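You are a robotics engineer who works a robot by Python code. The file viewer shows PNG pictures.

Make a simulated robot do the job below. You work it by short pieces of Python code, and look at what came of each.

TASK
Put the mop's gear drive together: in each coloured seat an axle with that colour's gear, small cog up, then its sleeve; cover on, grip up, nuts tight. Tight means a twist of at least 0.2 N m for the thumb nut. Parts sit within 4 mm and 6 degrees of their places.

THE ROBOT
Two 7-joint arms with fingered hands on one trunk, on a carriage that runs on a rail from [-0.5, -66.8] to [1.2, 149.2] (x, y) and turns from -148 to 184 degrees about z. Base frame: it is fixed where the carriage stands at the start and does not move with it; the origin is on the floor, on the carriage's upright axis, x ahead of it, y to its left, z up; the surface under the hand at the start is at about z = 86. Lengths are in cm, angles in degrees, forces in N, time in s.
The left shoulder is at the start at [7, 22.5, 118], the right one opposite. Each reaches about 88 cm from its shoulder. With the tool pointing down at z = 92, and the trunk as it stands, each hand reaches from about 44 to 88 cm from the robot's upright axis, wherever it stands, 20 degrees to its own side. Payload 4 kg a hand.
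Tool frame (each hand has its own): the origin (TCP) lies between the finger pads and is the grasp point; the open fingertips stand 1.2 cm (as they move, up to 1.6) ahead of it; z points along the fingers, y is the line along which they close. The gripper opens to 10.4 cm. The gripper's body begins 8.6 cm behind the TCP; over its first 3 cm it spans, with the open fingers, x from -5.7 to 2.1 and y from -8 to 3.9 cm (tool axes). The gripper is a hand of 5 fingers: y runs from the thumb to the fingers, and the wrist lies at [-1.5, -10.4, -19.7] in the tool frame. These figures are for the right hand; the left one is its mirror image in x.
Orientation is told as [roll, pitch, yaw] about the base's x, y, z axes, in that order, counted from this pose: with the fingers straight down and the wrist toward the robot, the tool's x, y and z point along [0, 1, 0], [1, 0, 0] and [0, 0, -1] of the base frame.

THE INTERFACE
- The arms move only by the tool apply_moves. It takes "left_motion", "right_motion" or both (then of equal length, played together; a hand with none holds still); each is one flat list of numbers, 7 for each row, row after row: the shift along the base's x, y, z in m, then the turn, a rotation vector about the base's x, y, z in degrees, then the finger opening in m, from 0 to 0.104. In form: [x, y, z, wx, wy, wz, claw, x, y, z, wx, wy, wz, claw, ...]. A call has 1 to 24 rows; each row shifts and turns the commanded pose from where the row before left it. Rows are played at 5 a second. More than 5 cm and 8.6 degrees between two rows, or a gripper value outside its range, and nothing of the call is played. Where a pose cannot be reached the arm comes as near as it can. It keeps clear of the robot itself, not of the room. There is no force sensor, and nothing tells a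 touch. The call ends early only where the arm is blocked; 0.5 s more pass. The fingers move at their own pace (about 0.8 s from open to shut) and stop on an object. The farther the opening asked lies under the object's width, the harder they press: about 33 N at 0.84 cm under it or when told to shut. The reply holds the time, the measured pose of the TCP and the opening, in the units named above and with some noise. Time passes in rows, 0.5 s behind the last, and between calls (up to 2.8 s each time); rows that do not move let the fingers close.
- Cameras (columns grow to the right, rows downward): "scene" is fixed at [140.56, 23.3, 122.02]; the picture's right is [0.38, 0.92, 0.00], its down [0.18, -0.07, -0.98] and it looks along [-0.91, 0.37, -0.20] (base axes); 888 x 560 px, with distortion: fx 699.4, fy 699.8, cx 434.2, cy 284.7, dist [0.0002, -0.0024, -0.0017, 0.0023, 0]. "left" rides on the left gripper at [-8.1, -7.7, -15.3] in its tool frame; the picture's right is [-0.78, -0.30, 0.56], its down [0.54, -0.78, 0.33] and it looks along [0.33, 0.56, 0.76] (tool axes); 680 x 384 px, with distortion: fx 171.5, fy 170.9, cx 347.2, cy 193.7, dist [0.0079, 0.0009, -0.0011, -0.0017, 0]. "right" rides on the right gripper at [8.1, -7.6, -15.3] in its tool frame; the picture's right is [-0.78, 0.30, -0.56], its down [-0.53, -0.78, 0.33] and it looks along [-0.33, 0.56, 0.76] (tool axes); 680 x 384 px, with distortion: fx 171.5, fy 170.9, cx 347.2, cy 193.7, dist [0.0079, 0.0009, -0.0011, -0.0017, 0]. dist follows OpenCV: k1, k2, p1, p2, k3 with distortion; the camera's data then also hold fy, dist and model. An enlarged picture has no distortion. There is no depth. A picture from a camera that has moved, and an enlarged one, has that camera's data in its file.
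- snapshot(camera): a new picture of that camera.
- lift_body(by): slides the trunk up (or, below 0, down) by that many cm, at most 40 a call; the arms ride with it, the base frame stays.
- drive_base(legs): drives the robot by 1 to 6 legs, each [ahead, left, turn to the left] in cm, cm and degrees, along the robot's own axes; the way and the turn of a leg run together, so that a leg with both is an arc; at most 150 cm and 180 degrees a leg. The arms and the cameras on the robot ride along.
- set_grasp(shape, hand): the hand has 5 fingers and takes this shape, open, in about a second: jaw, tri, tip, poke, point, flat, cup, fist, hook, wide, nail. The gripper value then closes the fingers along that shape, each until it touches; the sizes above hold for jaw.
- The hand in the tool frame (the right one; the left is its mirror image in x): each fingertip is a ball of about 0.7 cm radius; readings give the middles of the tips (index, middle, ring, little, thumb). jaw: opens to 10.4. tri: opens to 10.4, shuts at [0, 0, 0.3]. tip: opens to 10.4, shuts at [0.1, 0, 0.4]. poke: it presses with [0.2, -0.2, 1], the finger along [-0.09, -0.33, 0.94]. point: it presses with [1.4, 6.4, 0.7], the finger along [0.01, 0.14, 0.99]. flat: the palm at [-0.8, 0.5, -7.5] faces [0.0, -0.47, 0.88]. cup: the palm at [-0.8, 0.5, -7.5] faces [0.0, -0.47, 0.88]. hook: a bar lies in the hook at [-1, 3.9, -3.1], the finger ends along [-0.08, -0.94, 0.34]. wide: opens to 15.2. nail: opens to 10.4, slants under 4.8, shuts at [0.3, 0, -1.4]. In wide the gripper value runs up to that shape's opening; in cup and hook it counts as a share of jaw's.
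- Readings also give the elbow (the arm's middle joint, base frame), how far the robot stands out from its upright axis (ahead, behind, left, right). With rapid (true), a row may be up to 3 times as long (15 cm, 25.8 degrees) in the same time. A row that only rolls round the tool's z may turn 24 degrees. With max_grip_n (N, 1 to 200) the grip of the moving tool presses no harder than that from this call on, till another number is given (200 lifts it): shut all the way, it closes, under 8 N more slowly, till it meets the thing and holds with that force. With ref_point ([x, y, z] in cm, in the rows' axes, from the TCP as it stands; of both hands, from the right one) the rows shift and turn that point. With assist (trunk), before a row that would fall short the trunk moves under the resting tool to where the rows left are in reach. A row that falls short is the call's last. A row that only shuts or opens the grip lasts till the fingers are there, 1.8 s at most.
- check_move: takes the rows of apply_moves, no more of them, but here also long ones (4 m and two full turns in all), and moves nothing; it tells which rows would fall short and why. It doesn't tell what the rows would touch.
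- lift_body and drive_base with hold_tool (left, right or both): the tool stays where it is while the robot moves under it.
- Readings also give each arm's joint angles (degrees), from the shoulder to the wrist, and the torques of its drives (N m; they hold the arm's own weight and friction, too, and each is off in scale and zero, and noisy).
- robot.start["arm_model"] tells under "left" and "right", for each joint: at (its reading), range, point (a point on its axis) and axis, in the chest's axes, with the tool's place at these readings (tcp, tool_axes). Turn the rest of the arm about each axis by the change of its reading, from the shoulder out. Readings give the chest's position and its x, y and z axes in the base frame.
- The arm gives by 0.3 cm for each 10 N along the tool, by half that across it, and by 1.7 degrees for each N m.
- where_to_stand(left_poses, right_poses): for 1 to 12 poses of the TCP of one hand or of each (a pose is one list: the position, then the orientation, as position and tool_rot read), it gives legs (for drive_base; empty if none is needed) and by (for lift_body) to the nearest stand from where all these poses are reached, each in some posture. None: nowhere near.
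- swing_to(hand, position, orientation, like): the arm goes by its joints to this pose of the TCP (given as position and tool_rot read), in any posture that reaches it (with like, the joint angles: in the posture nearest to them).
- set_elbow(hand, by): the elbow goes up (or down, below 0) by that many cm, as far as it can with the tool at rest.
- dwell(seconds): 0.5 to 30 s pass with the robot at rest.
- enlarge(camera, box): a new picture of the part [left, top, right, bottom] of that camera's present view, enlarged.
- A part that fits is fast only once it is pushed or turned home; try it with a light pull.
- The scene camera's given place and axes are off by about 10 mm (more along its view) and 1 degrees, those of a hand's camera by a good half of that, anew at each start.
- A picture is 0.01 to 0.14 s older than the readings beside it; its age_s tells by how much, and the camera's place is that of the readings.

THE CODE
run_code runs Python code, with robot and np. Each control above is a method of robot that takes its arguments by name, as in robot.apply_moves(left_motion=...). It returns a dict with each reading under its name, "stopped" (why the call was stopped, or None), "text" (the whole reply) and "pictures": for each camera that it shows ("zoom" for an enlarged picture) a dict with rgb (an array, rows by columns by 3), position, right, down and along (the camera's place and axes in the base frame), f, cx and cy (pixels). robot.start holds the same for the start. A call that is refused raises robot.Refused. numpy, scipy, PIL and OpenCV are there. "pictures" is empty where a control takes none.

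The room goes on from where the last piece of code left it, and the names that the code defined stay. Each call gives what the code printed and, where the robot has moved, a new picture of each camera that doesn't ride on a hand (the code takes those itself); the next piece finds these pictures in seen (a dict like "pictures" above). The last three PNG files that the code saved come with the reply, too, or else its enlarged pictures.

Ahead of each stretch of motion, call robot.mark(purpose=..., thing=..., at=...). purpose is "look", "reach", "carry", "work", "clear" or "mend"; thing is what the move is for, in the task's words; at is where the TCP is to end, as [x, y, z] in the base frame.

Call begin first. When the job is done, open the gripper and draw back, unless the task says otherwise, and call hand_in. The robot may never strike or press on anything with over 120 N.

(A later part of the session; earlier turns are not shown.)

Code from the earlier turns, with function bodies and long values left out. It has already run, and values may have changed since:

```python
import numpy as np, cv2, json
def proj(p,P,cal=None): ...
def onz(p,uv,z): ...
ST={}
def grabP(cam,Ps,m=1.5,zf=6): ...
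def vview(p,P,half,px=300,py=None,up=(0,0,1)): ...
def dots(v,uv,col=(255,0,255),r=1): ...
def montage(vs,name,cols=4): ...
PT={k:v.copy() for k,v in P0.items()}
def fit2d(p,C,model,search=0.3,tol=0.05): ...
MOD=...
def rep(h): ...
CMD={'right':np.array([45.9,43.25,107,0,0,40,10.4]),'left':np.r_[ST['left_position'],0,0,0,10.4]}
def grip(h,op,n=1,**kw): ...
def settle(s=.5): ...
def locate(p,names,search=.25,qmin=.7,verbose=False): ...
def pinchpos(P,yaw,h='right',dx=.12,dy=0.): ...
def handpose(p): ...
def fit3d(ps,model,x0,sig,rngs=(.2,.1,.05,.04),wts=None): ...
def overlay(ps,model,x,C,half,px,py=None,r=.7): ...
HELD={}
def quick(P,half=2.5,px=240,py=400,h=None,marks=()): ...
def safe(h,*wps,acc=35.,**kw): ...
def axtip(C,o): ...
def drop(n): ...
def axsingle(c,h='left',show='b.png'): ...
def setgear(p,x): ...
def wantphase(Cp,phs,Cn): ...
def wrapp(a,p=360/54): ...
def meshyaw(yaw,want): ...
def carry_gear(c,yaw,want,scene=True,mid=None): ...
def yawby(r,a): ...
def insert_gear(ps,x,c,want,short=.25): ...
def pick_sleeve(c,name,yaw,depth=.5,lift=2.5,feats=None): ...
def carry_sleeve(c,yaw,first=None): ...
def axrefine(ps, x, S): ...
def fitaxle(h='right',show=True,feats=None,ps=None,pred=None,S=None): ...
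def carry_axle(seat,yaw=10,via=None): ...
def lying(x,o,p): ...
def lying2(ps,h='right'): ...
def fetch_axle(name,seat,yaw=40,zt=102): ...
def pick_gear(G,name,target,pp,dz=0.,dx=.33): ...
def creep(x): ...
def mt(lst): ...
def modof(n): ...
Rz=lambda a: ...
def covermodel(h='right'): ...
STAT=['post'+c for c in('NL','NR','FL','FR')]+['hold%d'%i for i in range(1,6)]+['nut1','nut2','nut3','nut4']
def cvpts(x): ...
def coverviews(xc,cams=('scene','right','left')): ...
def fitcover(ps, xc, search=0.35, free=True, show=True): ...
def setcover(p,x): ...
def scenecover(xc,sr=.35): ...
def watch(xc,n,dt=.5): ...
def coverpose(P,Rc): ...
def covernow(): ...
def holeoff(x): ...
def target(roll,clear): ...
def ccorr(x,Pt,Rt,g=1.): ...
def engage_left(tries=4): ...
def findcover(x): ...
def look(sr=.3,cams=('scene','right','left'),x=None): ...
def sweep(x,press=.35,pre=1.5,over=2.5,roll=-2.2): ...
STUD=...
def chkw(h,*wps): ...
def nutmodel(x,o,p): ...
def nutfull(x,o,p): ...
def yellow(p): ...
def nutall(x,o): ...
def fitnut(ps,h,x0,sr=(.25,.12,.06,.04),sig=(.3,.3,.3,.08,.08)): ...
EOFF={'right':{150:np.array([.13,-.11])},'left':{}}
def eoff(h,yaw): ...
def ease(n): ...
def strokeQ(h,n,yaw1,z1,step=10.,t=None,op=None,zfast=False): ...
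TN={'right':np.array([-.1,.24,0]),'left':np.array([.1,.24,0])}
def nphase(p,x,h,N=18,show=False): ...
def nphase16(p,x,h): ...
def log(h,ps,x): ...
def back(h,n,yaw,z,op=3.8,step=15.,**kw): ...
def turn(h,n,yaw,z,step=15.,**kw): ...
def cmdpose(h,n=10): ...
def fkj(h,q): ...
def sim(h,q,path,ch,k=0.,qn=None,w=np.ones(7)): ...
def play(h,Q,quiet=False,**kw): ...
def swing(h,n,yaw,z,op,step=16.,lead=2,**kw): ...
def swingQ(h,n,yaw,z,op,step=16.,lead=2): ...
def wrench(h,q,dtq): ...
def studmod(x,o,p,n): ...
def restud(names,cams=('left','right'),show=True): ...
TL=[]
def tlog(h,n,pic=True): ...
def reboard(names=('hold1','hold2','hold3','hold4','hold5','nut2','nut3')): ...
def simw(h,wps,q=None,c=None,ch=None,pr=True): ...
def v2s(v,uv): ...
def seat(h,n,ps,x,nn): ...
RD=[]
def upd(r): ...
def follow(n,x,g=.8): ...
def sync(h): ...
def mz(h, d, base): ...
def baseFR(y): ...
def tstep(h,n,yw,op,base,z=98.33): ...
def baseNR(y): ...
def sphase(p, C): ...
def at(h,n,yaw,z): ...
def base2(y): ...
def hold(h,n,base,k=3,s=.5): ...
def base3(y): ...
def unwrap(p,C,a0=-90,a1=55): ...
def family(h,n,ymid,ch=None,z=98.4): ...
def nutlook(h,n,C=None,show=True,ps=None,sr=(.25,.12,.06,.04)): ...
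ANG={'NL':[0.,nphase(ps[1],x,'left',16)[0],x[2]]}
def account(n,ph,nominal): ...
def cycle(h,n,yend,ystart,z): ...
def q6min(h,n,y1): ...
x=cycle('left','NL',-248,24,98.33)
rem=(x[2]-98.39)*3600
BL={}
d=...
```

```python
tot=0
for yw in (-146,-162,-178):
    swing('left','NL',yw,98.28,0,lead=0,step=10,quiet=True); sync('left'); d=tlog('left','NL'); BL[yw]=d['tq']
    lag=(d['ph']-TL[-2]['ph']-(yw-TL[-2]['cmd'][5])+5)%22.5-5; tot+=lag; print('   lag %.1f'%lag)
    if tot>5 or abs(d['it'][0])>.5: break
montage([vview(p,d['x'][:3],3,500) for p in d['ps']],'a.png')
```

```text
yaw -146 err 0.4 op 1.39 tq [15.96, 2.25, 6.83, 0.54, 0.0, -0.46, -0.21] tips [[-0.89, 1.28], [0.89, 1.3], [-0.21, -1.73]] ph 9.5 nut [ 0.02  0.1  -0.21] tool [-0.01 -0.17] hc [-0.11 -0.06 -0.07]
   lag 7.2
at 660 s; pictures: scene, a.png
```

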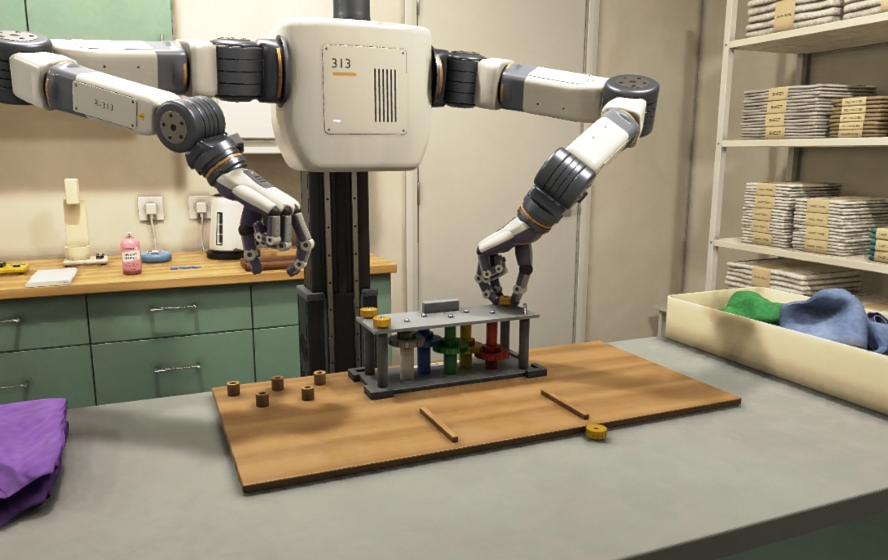

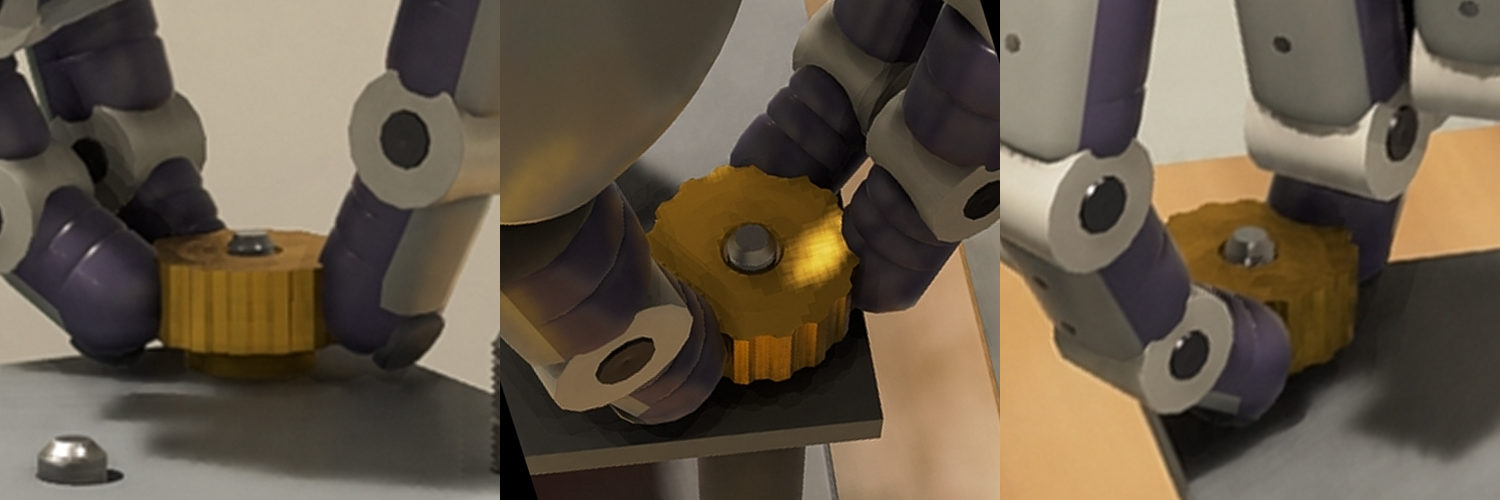

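```python
STUD['NL'][:2]=d['x'][:2]; TN['left']=np.array([.02,.03,0]); EOFF['left']={0:np.array([-.04,-.02])}
def mkbase(BL,t7):
    ks=sorted(BL); A=np.array([BL[k] for k in ks],float); A[:,6]=t7
    co=[np.polyfit(ks,A[:,j],min(2,len(ks)-2)) for j in range(7)]
    return lambda y:np.array([np.polyval(c,np.clip(y,ks[0],ks[-1])) for c in co])
BL.pop(-146); baseNL=mkbase(BL,-.17)
swing('left','NL',-66,98.28,3.8,lead=0,step=14); print('sync',sync('left').round(2)); d=tlog('left','NL'); w,ft=mz('left',d,baseNL(-66)); print('   F',ft.round(1),'twist %.2f'%-w[5],d['it'].round(2))
montage([vview(p,d['x'][:3],3,500) for p in d['ps']],'a.png')
```

```text
left t 663.2 8 rows p [40.93, 77.67, 98.39] err [-0.04  0.04  0.11] rot [-0.1, 0.1, -66.0] open 3.91 q [75, 60, -109, 122, 64, -31, 2] cz 136.3
sync [-0.03  0.    0.03]
yaw -66 err 0.0 op 3.91 tq [10.94, 2.65, 6.73, 2.24, -0.24, 0.67, -0.13] tips [[-0.91, 2.57], [0.9, 2.68], [-0.05, -2.73]] ph 9.8 nut [ 0.   0.  -0.2] tool [0.1  0.04] hc [-0.09 -0.04  0.04]
   F [-0.9  0.7  1.8] twist -0.01 [ 0.1   0.04 -0.05]
at 663 s; pictures: scene, a.png
```

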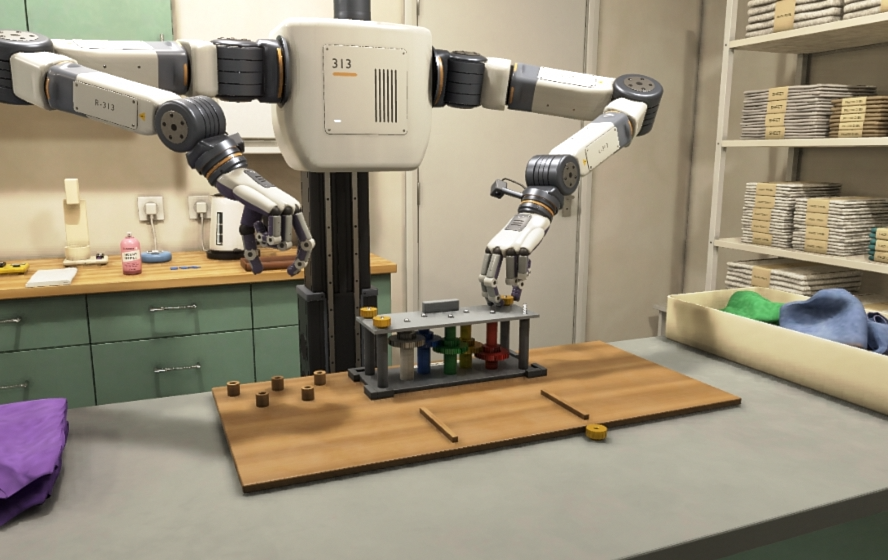

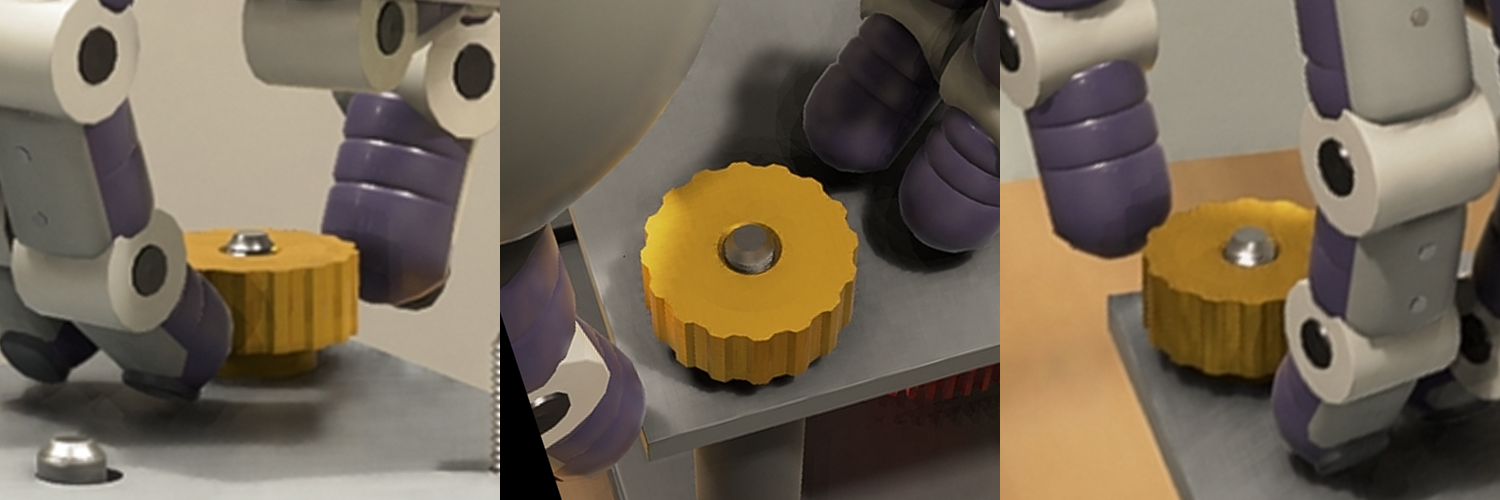

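```python
def tighten(h,n,base,ymin,first=20,step=8,goal=.27,ask=.9):
    z=CMD[h][2]; yw=CMD[h][5]-first; ph=TL[-1]['ph']; adv=0; tw=[]; moved=True; why='range'
    swing(h,n,yw,z,ask,step=10,lead=0,quiet=True,max_grip_n=200); sync(h); since=0; nom=first
    for it in range(16):
        d=tlog(h,n); w,ft=mz(h,d,base(yw)); da=(ph-d['ph']+4)%22.5-4; adv+=da; ph=d['ph']; tw.append(-w[5]); th=d['tips'][2,0]
        print('   t %.1f nut on by %.1f twist %.2f F %s thumb %.2f'%(d['t'],adv,tw[-1],ft.round(1),th))
        if len(tw)>1 and np.mean(tw[-2:])>=goal: why='goal'; break
        if len(tw)>3 and np.mean(tw[-4:])>=.245: why='goal4'; break
        if abs(d['it'][0])>.55 or d['op']<1.1 or th>.3: why='grip off centre'; break
        if th<-.42 and since<4 or tw[-1]>=.24 and since<3: settle(.5); since+=1
        elif yw-step<ymin: break
        else: yw-=step; swing(h,n,yw,z,ask,step=10,lead=0,quiet=True); sync(h); since=0
    print(why); return adv,tw,why
adv,tw,why=tighten('left','NL',baseNL,-125)
safeopen=TL[-1]['tips'][2,1]<-1.1
if safeopen: grip('left',3.8,quiet=True); sync('left'); d=tlog('left','NL')
montage([vview(t['ps'][1],t['x'][:3],3,400) for t in TL[-4:]]+[vview(t['ps'][0],t['x'][:3],3,400) for t in TL[-4:]],'a.png',4)
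```

```text
yaw -86 err 0.2 op 1.57 tq [12.21, 0.9, 7.36, 3.18, 0.26, 0.79, -0.17] tips [[-0.81, 1.6], [1.05, 1.32], [-0.6, -1.44]] ph 6.6 nut [-0.08 -0.02 -0.23] tool [-0.2   0.11] hc [ 0.1   0.07 -0.12]
   t 664.9 nut on by 3.1 twist 0.14 F [-2.4  2.6  0.7] thumb -0.60
yaw -86 err 0.2 op 1.62 tq [12.06, 1.15, 6.82, 3.41, 0.23, 0.91, -0.21] tips [[-0.81, 1.6], [1.05, 1.32], [-0.56, -1.48]] ph 6.0 nut [-0.06 -0.03 -0.24] tool [-0.11  0.16] hc [ 0.02  0.1  -0.04]
   t 665.4 nut on by 3.8 twist 0.18 F [-2.4  3.2  1.8] thumb -0.56
yaw -86 err 0.2 op 1.65 tq [12.28, 1.03, 7.41, 3.14, 0.21, 1.06, -0.25] tips [[-0.81, 1.6], [1.04, 1.38], [-0.29, -1.48]] ph 3.2 nut [-0.05 -0.04 -0.24] tool [-0.05  0.16] hc [-0.01  0.08 -0.1 ]
   t 665.9 nut on by 6.6 twist 0.20 F [-1.6  3.4  1.4] thumb -0.29
yaw -94 err 0.2 op 1.61 tq [12.85, 0.56, 8.06, 2.63, 0.33, 0.85, -0.38] tips [[-0.81, 1.6], [1.04, 1.38], [-0.19, -1.55]] ph -4.8 nut [ 0.18 -0.15 -0.16] tool [0.03 0.19] hc [0.14 0.03 0.08]
   t 666.7 nut on by 14.5 twist 0.32 F [-0.6  3.   0.7] thumb -0.19
yaw -94 err 0.3 op 1.65 tq [13.34, 1.45, 7.92, 3.16, 0.3, 0.93, -0.32] tips [[-0.81, 1.6], [1.04, 1.38], [-0.19, -1.55]] ph -6.5 nut [ 0.8  -0.49 -0.02] tool [0.14 0.3 ] hc [ 0.66 -0.2   0.4 ]
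   t 667.2 nut on by 16.2 twist 0.25 F [-1.1  2.5 -0.4] thumb -0.19
goal
yaw -94 err -0.1 op 3.92 tq [12.53, 1.93, 6.77, 1.66, 0.13, 0.54, -0.17] tips [[-0.87, 2.59], [0.84, 2.57], [-0.02, -2.7]] ph -7.4 nut [-0.   -0.04 -0.19] tool [0.01 0.14] hc [-0.05  0.08  0.13]
at 669 s; pictures: scene, a.png
```

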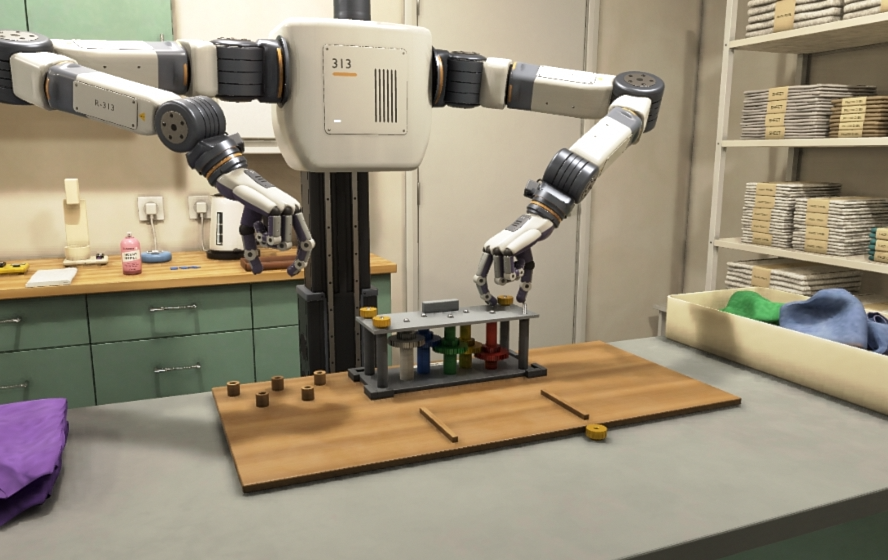

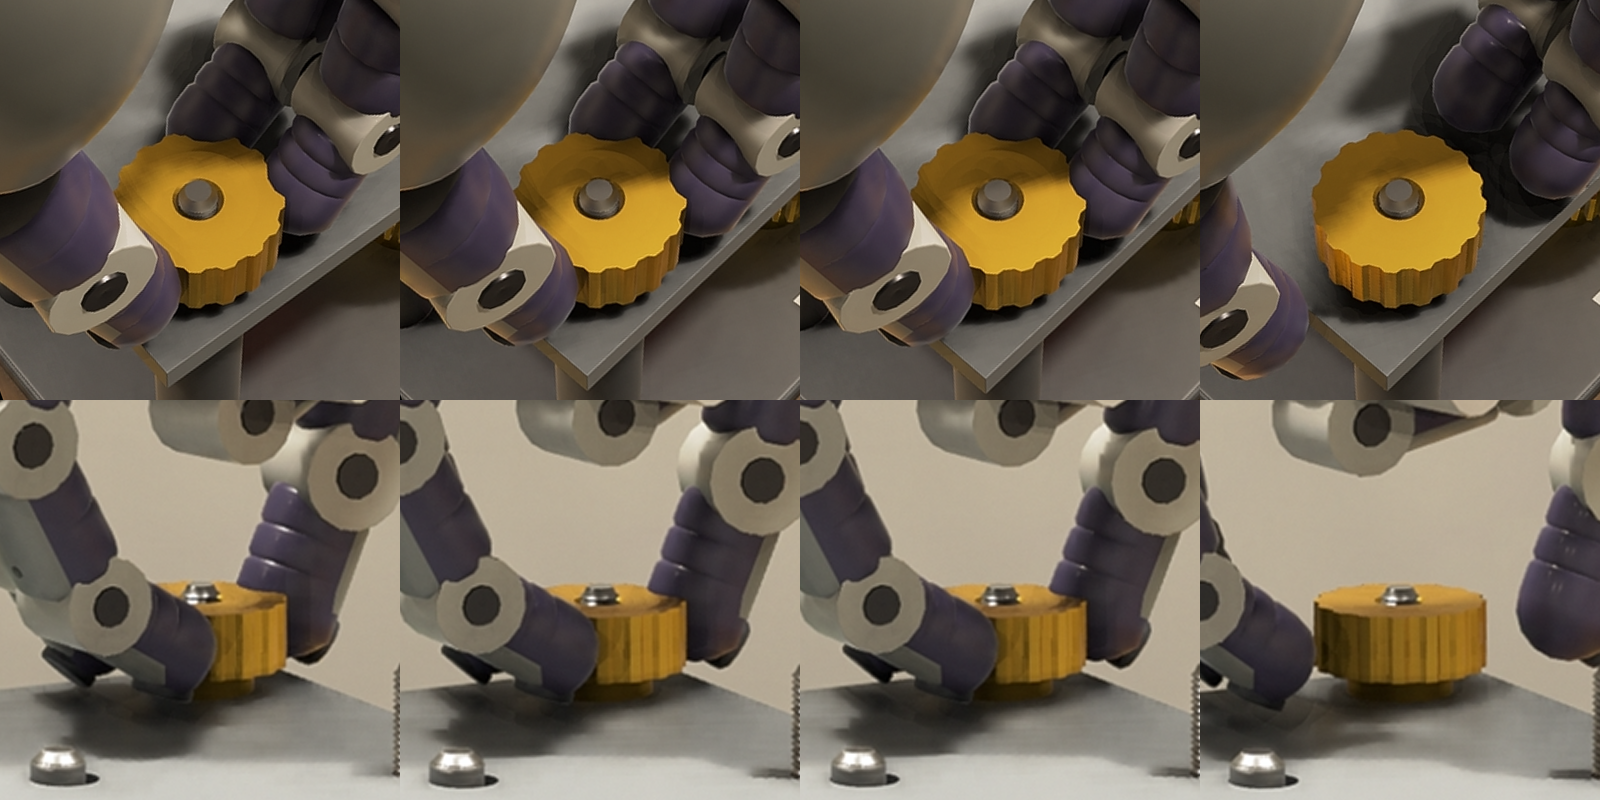

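```python
w,ft=mz('left',TL[-1],baseNL(-94)); print('open hand: F',ft.round(1),'twist %.2f'%-w[5])
swing('left','NL',-70,98.28,3.8,lead=0,step=12,quiet=True); sync('left'); d=tlog('left','NL'); w,ft=mz('left',d,baseNL(-70)); print('open hand: F',ft.round(1),'twist %.2f'%-w[5])
adv,tw,why=tighten('left','NL',baseNL,-110,goal=.29)
if TL[-1]['tips'][2,1]<-1.1: grip('left',3.8,quiet=True); sync('left'); d=tlog('left','NL')
montage([vview(t['ps'][1],t['x'][:3],3,400) for t in TL[-4:]]+[vview(t['ps'][0],np.r_[STUD['NL'][:2],98.4],3,400) for t in TL[-4:]],'a.png',4)
```

```text
open hand: F [-1.1  0.7  2.6] twist 0.02
yaw -70 err -0.2 op 3.86 tq [10.97, 2.38, 6.7, 2.32, -0.19, 0.72, -0.09] tips [[-0.87, 2.59], [0.84, 2.57], [-0.02, -2.7]] ph -7.4 nut [-0.01 -0.05 -0.21] tool [-0.02  0.06] hc [-0.02 -0.03 -0.04]
open hand: F [-1.3  1.1  2.1] twist -0.04
yaw -90 err -0.1 op 1.48 tq [13.24, 0.21, 7.42, 2.97, 0.62, 0.79, -0.16] tips [[-1.0, 1.56], [1.06, 1.23], [-0.4, -1.51]] ph -6.8 nut [-0.07 -0.07 -0.27] tool [-0.07  0.25] hc [ 0.02  0.17 -0.06]
   t 671.4 nut on by -0.6 twist 0.12 F [-2.1  3.2  0.4] thumb -0.40
yaw -98 err 0.4 op 1.54 tq [12.82, 1.34, 7.1, 2.9, 0.38, 0.32, -0.21] tips [[-0.87, 1.73], [1.02, 1.38], [-0.49, -1.49]] ph -7.8 nut [-0.08 -0.06 -0.26] tool [-0.15  0.24] hc [ 0.08  0.07 -0.11]
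   t 672.3 nut on by 0.4 twist 0.17 F [-2.5  1.5  0.6] thumb -0.49
yaw -98 err 0.5 op 1.53 tq [13.15, 1.83, 6.96, 2.85, 0.36, 0.08, -0.26] tips [[-0.87, 1.73], [1.02, 1.38], [-0.43, -1.55]] ph -8.6 nut [-0.11 -0.05 -0.28] tool [-0.21  0.21] hc [ 0.11  0.04 -0.21]
   t 672.8 nut on by 1.2 twist 0.25 F [-3.1  0.1 -0.4] thumb -0.43
yaw -98 err 0.5 op 1.54 tq [12.87, 1.92, 6.97, 2.8, 0.37, 0.1, -0.3] tips [[-0.87, 1.73], [1.02, 1.38], [-0.45, -1.5]] ph -9.1 nut [-0.13 -0.09 -0.24] tool [-0.2   0.21] hc [ 0.08 -0.01 -0.18]
   t 673.3 nut on by 1.7 twist 0.28 F [-2.9  0.2 -0.1] thumb -0.45
yaw -98 err 0.7 op 1.54 tq [13.24, 1.92, 6.9, 3.03, 0.41, 0.2, -0.3] tips [[-0.99, 1.72], [0.92, 1.57], [0.02, -1.47]] ph -11.1 nut [-0.2   0.07 -0.24] tool [-0.18 -0.32] hc [-0.08 -0.36 -0.07]
   t 673.9 nut on by 3.7 twist 0.30 F [-2.9  0.6 -0.3] thumb 0.02
goal
yaw -98 err 0.1 op 3.85 tq [13.45, 1.23, 6.81, 1.75, 0.2, 0.42, -0.13] tips [[-0.97, 2.68], [0.88, 2.62], [-0.17, -2.73]] ph -10.9 nut [-0.23  0.08 -0.23] tool [-0.11  0.02] hc [-0.2  -0.03 -0.08]
at 676 s; pictures: scene, a.png
```

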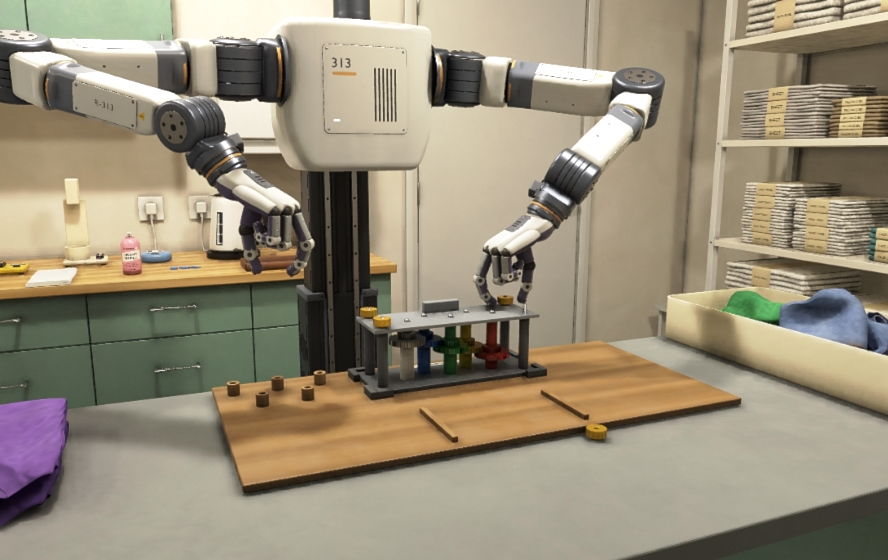

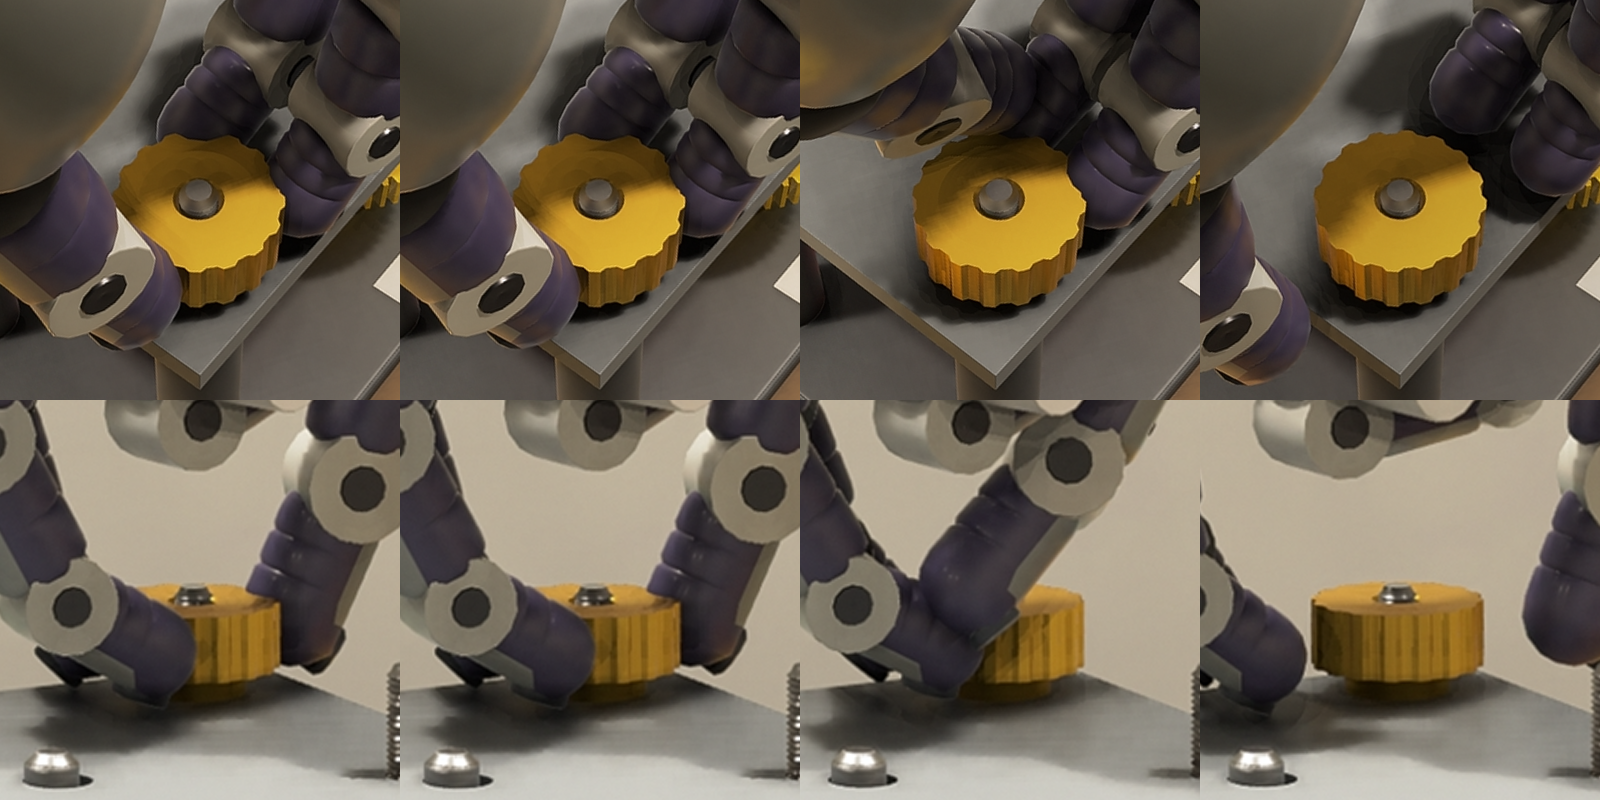

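```python
reboard()
N4=PT['nut4']; p=grabP('scene',[N4],5); uv,q,_=fit2d(p,N4,MOD['nut'],.3); print('scene',onz(p,uv,87.4).round(2),q)
def edgemod(x,o,p):
    y=np.r_[np.linspace(69,72.5,20),np.linspace(77.5,80,16)]; P=np.c_[x[0]+x[1]*(y-74.4),y,0*y+86.02]; return P,np.tile([x[1],1,0],(len(y),1))
xx,q,sd=fit3d([p],edgemod,[69.5,0.007],[.5,.02],(.2,.1,.05)); print('board edge (foot)',xx,q)
v=overlay([p],edgemod,xx,N4-[0,0,.7],5,600)[0]; dots(v,proj(p,np.c_[np.full(20,xx[0]),np.linspace(70,79,20),np.full(20,87.2)]),(0,255,255),.8)
restud(['FL'],cams=('right',),show=False)
pr=grabP('right',[N4],5); v2=vview(pr,N4-[0,0,.7],5,600); dots(v2,proj(pr,np.c_[np.full(20,xx[0]),np.linspace(70,79,20),np.full(20,87.2)]),(0,255,255),.8)
montage([v,v2],'a.png')
Fl=STUD['FL']; c=CMD['left'][:3]
simw('left',[(c+[0,0,3],-98),([60,76,101.5],-82),([N4[0],N4[1],101.3],-75),([N4[0],N4[1],99.3],-75),([N4[0],N4[1],101.3],-75),([58,76,102],-20),([Fl[0],Fl[1],101],36),([Fl[0],Fl[1],98.5],36),(None,-81),(None,-233)])
```

```text
hold1 [0.008 0.003 0.   ] 0.97
hold2 [-0.  0.  0.] 0.86
hold3 [-0.     0.002  0.   ] 1.00
hold4 [ 0.002 -0.007  0.   ] 0.95
hold5 [-0.02  -0.004  0.   ] 1.00
board [-0.008 -0.   ] 0.01 res 0.006
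scene [71.16 74.45 87.4 ] 0.699999988079071
board edge (foot) [69.51   0.005] 1.0
locate 8 d [ 0.17 -0.11 -0.03] [ 0.11  0.06 -0.06] res 0.014
FL  scene side -0.093 (dir [-0.51 -0.86]) q 0.79; right [0.035 0.177] q 0.98;
[ 41.   77.7 101.3 -98. ] [83, 56, -109, 113, 108, -43, -57] margin 31 (j4) min|q6| 40 elbow [ 28. 113. 133.]
[ 60.   76.  101.5 -82. ] [81, 37, -102, 75, 121, -48, -60] margin 31 (j4) min|q6| 43 elbow [ 35. 104. 132.]
[ 71.2  74.4 101.3 -75. ] [78, 16, -96, 34, 127, -58, -71] margin 32 (j4) min|q6| 48 elbow [ 40.  93. 129.]
[ 71.2  74.4  99.3 -75. ] [76, 14, -95, 30, 128, -58, -74] margin 28 (j4) min|q6| 58 elbow [ 40.  92. 128.]
[ 71.2  74.4 101.3 -75. ] [78, 16, -96, 34, 127, -58, -71] margin 28 (j4) min|q6| 58 elbow [ 40.  93. 129.]
[ 58  76 102 -20] [97, 38, -126, 104, 45, -39, 75] margin 10 (j3) min|q6| 16 elbow [ 35. 105. 139.]
[ 47.3  77.4 101.   36. ] [86, 32, -116, 120, 43, -92, 133] margin 21 (j3) min|q6| 39 elbow [ 37. 102. 133.]
[47.3 77.4 98.5 36. ] [83, 31, -117, 118, 41, -91, 134] margin 23 (j6) min|q6| 91 elbow [ 37. 102. 132.]
[ 47.3  77.4  98.5 -81. ] [110, 30, -157, 104, 18, 14, 63] margin -10 (j3) min|q6| 0 elbow [ 36. 102. 145.]
[  47.3   77.4   98.5 -233. ] [108, -6, -157, 85, -44, 68, -1] margin -11 (j3) min|q6| 14 elbow [ 40.  81. 145.]
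at 676 s; pictures: a.png
```

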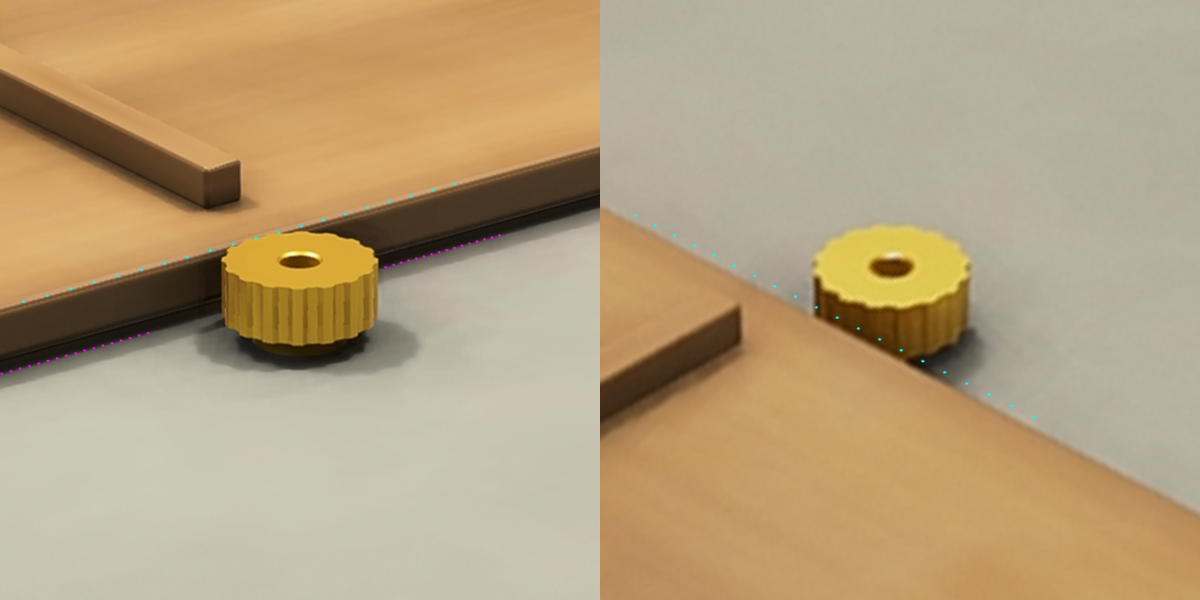

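```python
PT['nut4']=np.array([71.16,74.45,87.4]); N4=PT['nut4']
ps=[grabP(c,[STUD['NL']-[0,0,.7]],2.6) for c in ('scene','left','right')]
feats=['hold1','hold2','hold3','hold4','hold5','nut4']; w=grabP('right',[PT[f] for f in feats],1.2,3.5); locate(w,feats,verbose=True); ps[2]['d']=w['d']
VS=[]
for n in ('NR','FR'):
    pp=[grabP(c,[STUD[n]-[0,0,.7]],2.6) for c in ('scene','right')]; pp[1]['d']=w['d']
    x,q,model=fitnut(pp,'right',np.r_[STUD[n][:2],98.38,0,0]); print(n,x.round(3),q,[sphase(p,x[:3]) for p in pp]); STUD[n][:2]=x[:2]; PT['nut'+n]=x[:3].copy()
pp=[grabP(c,[STUD['FL']],1.8) for c in ('scene','right')]; pp[1]['d']=w['d']
x,q,sd=fit3d(pp,lambda x,o,p:studmod(np.r_[x,98.6],o,p,'FL'),STUD['FL'][:2]+[0,.1],[.3,.3],(.2,.1,.05,.04)); print('FL',x.round(3),q,sd)
VS+=overlay(pp,lambda x,o,p:studmod(np.r_[x,98.6],o,p,'FL'),x,STUD['FL'],1.2,300); STUD['FL'][:2]=x; PT['studFL']=STUD['FL'].copy(); montage(VS,'a.png')
Fl=STUD['FL']
simw('left',[(c+[0,0,3],-98),([60,76,101.8],-85),([N4[0],N4[1],102.3],-80),([N4[0],N4[1],100.8],-80),([N4[0],N4[1],102.3],-80),([58,76,102.3],-80),([Fl[0],Fl[1],101],-80),([Fl[0],Fl[1],98.5],-80),(None,-233),(None,-80),(None,36)])
```

```text
locate 6 d [ 0.07 -0.02  0.01] [-0.05 -0.07 -0.02] res 0.003
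NR [40.715 54.02  98.397  0.002 -0.001] 0.8850574493408203 [(np.float64(-7.4), np.float64(0.029), 215), (np.float64(-7.6), np.float64(0.037), 216)]
FR [47.118 54.    98.387 -0.004  0.001] 0.8516356348991394 [(np.float64(3.9), np.float64(0.028), 205), (np.float64(4.0), np.float64(0.036), 216)]
FL [47.23  77.602] 0.5757575631141663 [0.006 0.005]
[ 41.   77.7 101.3 -98. ] [83, 56, -109, 113, 108, -43, -57] margin 31 (j4) min|q6| 40 elbow [ 28. 113. 133.]
[ 60.   76.  101.8 -85. ] [81, 37, -101, 74, 122, -50, -64] margin 31 (j4) min|q6| 43 elbow [ 36. 104. 131.]
[ 71.2  74.4 102.3 -80. ] [78, 14, -95, 29, 129, -64, -78] margin 27 (j4) min|q6| 50 elbow [ 40.  91. 130.]
[ 71.2  74.4 100.8 -80. ] [77, 12, -95, 25, 129, -64, -80] margin 23 (j4) min|q6| 64 elbow [ 40.  90. 129.]
[ 71.2  74.4 102.3 -80. ] [78, 14, -95, 29, 129, -64, -78] margin 23 (j4) min|q6| 64 elbow [ 40.  91. 130.]
[ 58.   76.  102.3 -80. ] [83, 40, -104, 83, 118, -44, -54] margin 27 (j4) min|q6| 44 elbow [ 34. 106. 133.]
[ 47.2  77.6 101.  -80. ] [86, 53, -113, 107, 105, -34, -40] margin 34 (j3) min|q6| 34 elbow [ 29. 111. 134.]
[ 47.2  77.6  98.5 -80. ] [83, 52, -114, 105, 104, -31, -42] margin 33 (j3) min|q6| 31 elbow [ 30. 111. 133.]
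[  47.2   77.6   98.5 -233. ] [85, 18, -115, 85, 96, -99, -166] margin 6 (j7) min|q6| 31 elbow [ 40.  94. 133.]
[ 47.2  77.6  98.5 -80. ] [83, 52, -113, 105, 104, -32, -42] margin 6 (j7) min|q6| 32 elbow [ 30. 111. 133.]
[47.2 77.6 98.5 36. ] [59, 37, -90, 118, 26, -103, 116] margin 12 (j6) min|q6| 24 elbow [ 32. 104. 122.]
at 676 s; pictures: a.png
```

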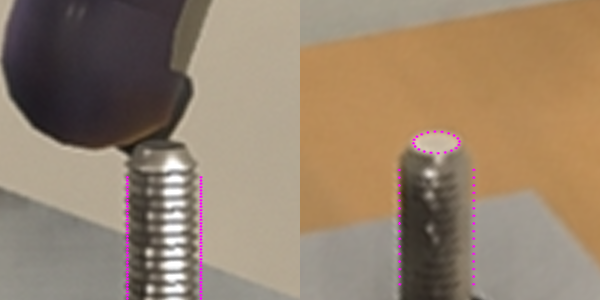

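```python
STUD['FL'][:2]=[47.21,77.6]; PT['studFL']=STUD['FL'].copy(); STUD['NL'][:2]=[40.81,77.62]; PT['nutNL']=np.r_[STUD['NL'][:2],98.385]
STAT[:]=[f for f in STAT if f!='studNL']+['nutNL']
G=pinchpos([N4[0]+.08,N4[1],87.28],-80,'left',-.03,.1)
robot.mark(purpose='reach',thing='thumb nut',at=G.round(1).tolist())
c=CMD['left'][:3].copy()
safe('left',(c+[0.1,0,3.2],[0,0,-94],None,8,1.3),([52,77,102.3],[0,0,-80],3.5,16,4),([G[0],G[1],102.8],[0,0,-80],None,18))
r=upd(robot.lift_body(by=-13.)); print(r['stopped'],ST['chest position']); CMD['left'][2]-=13; CMD['right'][2]-=13; print(sync('left').round(2),sync('right').round(2))
ps=[grabP(c_,[N4-[0,0,.7]],3) for c_ in ('scene','left')]
x1,q1,m1=fitnut([ps[1]],'left',np.r_[N4,0,0],(.4,.25,.12,.06,.04),(.4,.4,.03,.02,.02)); pp,Rm=handpose(ps[1]); print(x1.round(2),q1,'nut in tool',(Rm.T@(x1[:3]-pp)).round(2)); rep('left')
montage([vview(p,N4+[0,0,.5],4.5,600) for p in ps],'a.png')
```

```text
left t 678.6 13 rows p [71.11, 74.47, 102.86] err [-0.08 -0.07  0.06] rot [0.1, -0.2, -79.9] open 3.55 q [78, 14, -92, 31, 125, -64, -76] cz 136.5
None [0.63, 62.85, 123.57]
[-0.03 -0.08  0.  ] [-0.01 -0.07  0.02]
[71.31 74.32 87.12 -0.01  0.01] 0.5994502902030945 nut in tool [0.15 0.19 2.66]
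left t 681.2 p [71.08, 74.25, 89.71] rot [0.2, -0.1, -79.9] open 3.55 q [78, 14, -94, 30, 127, -64, -76] chest [0.63, 62.85, 123.57] stop None
at 681 s; pictures: scene, a.png
```

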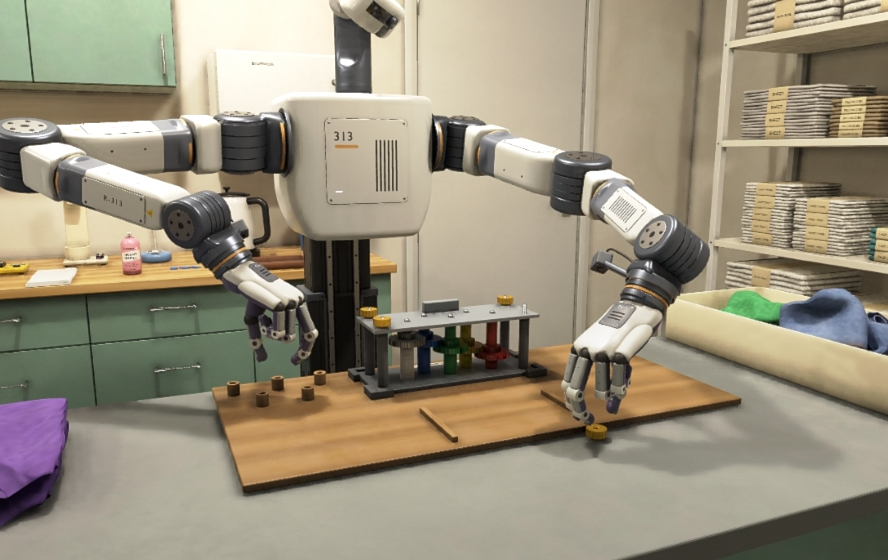

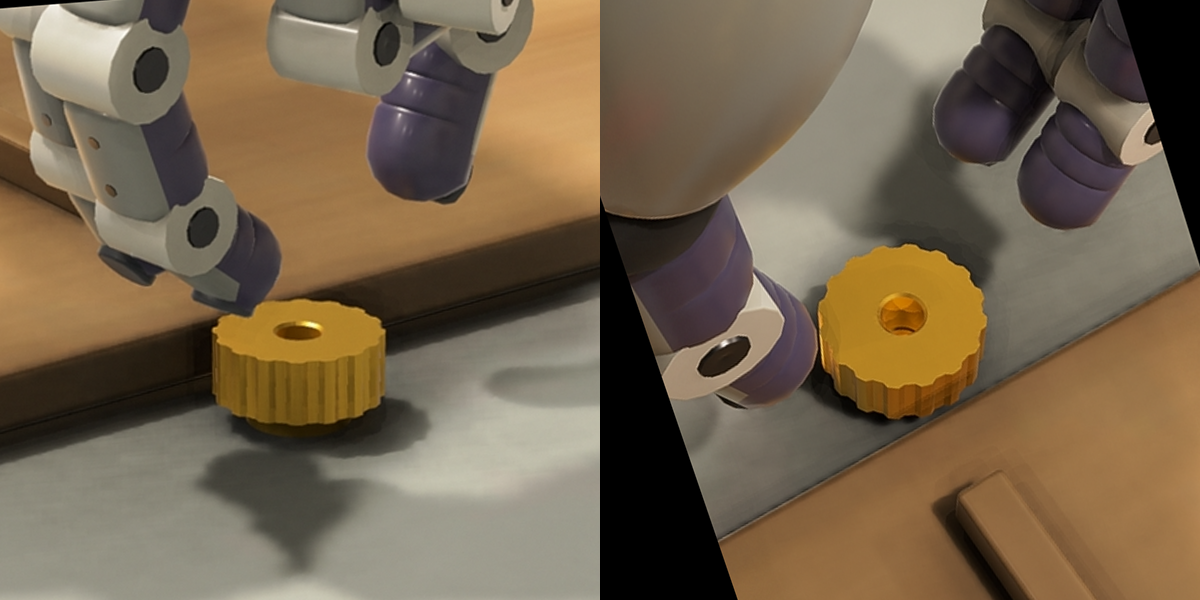

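```python
safe('left',(CMD['left'][:3]+[.07,.03,-2.45],None,None,4))
vs=quick(N4,4,500,500,'left')
grip('left',0.,max_grip_n=10); print([ST['left_fingertips'][j] for j in(0,1,4)])
ps=[grabP(c_,[N4-[0,0,.7]],3) for c_ in ('scene','left')]
x,q,model=fitnut(ps,'left',np.r_[N4,0,0]); pp,Rm=handpose(ps[1]); print(x.round(2),q,'nut in tool',(Rm.T@(x[:3]-pp)).round(2))
montage(vs+overlay(ps,model,x,N4,4,500),'a.png',2)
```

```text
left t 682.3 4 rows p [71.19, 74.57, 87.37] err [-0.04  0.08  0.02] rot [0.2, -0.2, -79.9] open 3.55 q [76, 12, -92, 25, 127, -64, -80] cz 123.6
left t 683.4 1 rows p [71.2, 74.62, 87.39] err [-0.03  0.13  0.04] rot [0.2, -0.1, -79.9] open 2.05 q [76, 12, -92, 25, 127, -64, -80] cz 123.6
[[-0.86, 1.67, 0.38], [0.93, 1.6, 0.4], [-0.01, -1.88, 0.32]]
[71.16 74.54 87.44  0.01  0.01] 0.6678211688995361 nut in tool [-0.03 -0.08 -0.08]
at 683 s; pictures: scene, a.png
```

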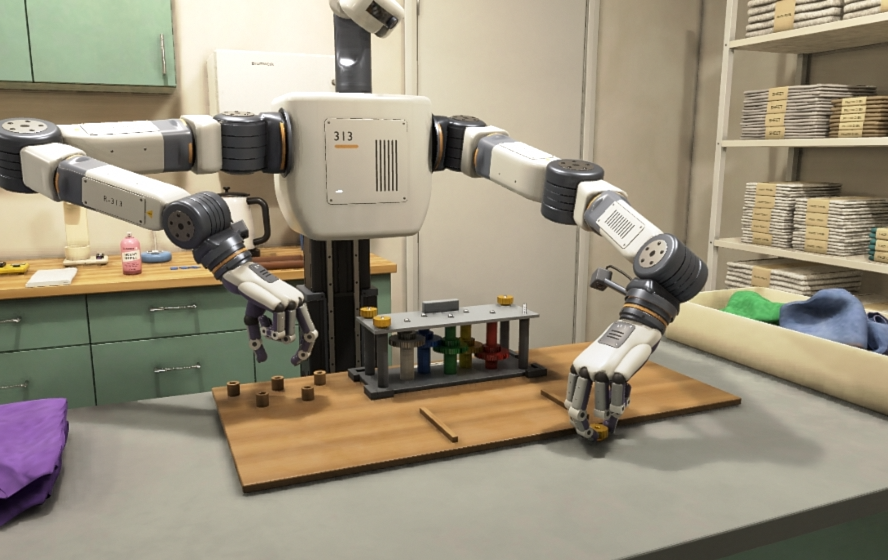

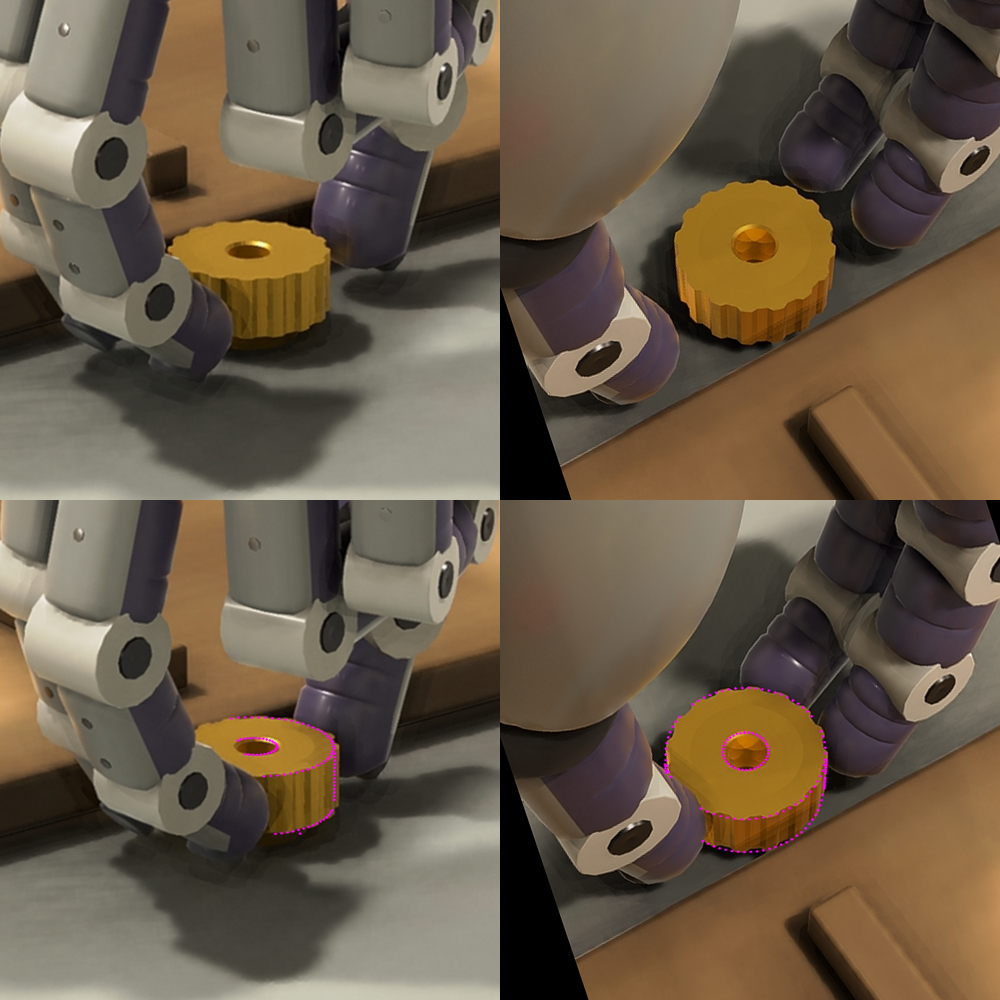

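```python
drop('nut4'); HELD['left']=(np.array([.02,-.02,-.1]),np.array([0,0,-1.])); Fl=STUD['FL']
T=pinchpos(Fl+[0,0,2.0],-80,'left',-.02,-.02)+[.04,.02,-.12]
robot.mark(purpose='carry',thing='thumb nut',at=(T-[0,0,1.8]).round(1).tolist())
r=upd(robot.lift_body(by=13.)); CMD['left'][2]+=13; CMD['right'][2]+=13; print(r['stopped'],ST['chest position'],sync('left').round(2),sync('right').round(2),ST['left_opening'])
safe('left',([58,76.3,102.3],None,None,16,4),(T+[.9,0,1.1],None,None,14,1),(T,None,None,5))
ps,x,nn=nutlook('left','FL'); print(q6min('left','FL',36))
```

```text
None [0.53, 62.98, 135.85] [-0.01  0.06  0.02] [0. 0. 0.] 1.87
left t 688.2 11 rows p [47.22, 77.54, 100.4] err [-0.01 -0.06 -0.08] rot [0.2, -0.1, -79.9] open 1.87 q [84, 53, -112, 107, 103, -34, -39] cz 136.4
t 688.2 nut [ 47.211  77.495 100.379] off [ 0.001 -0.105  1.779] tilt [0.4 1. ] q 0.70 in tool [0.05 0.06 0.03] hand-cmd [-0.08 -0.05 -0.07] [[-0.87, 1.64, 0.4], [0.89, 1.61, 0.35], [0.0, -1.68, 0.24]]
(25, [57, 36, -88, 118, 25, -103, 114])
at 688 s; pictures: scene, a.png
```

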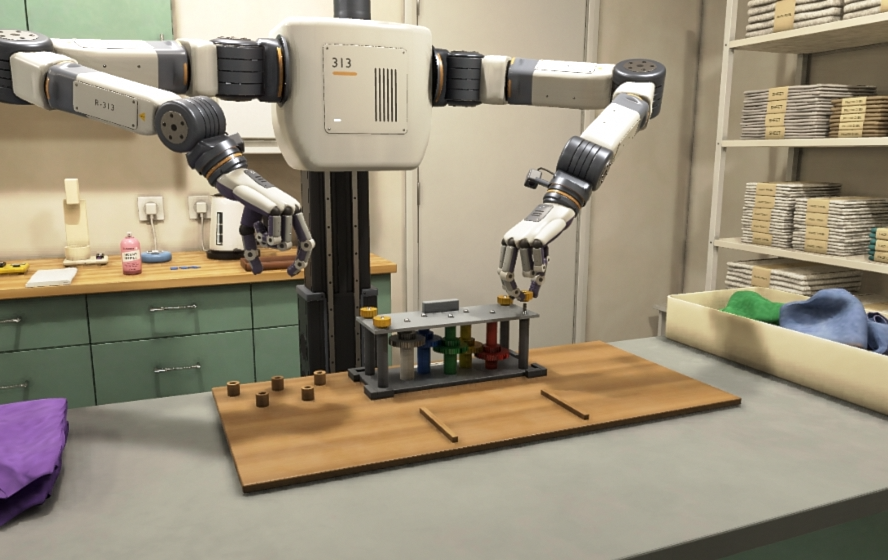

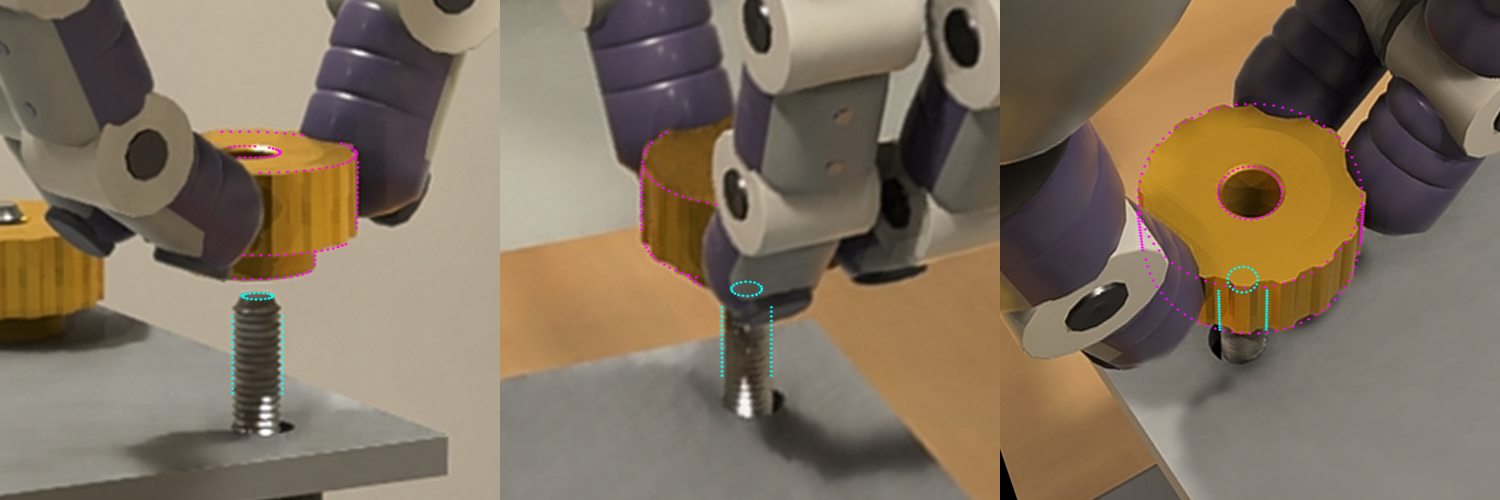

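```python
STUD['FL'][:2]+=[-.005,-.015]
ps,x,nn,ok=seat('left','FL',ps,x,nn); print(ok,CMD['left'],'sync',sync('left').round(2))
```

```text
held [0.05 0.06 0.03] [ 0.012 -0.015 -1.   ]
t 689.0 nut [ 47.276  77.601 100.225] off [0.071 0.016 1.625] tilt [ 0.5 -0.6] q 0.75 in tool [ 0.01  0.04 -0.04] hand-cmd [ 0.03 -0.07 -0.04] [[-0.87, 1.64, 0.4], [0.89, 1.61, 0.35], [0.0, -1.68, 0.24]]
bottom off [0.059 0.031 0.225]
held [ 0.01  0.04 -0.04] [ 0.011  0.012 -1.   ]
t 690.2 nut [47.235 77.579 98.811] off [ 0.03  -0.006  0.211] tilt [0.1 0.4] q 0.73 in tool [ 0.01  0.04 -0.07] hand-cmd [ 0.03 -0.08  0.08] [[-0.87, 1.64, 0.4], [0.89, 1.61, 0.35], [0.0, -1.68, 0.24]]
True [ 47.195  77.701  98.626   0.      0.    -80.      0.   ] sync [ 0.01  0.   -0.03]
at 690 s; pictures: scene, a.png
```

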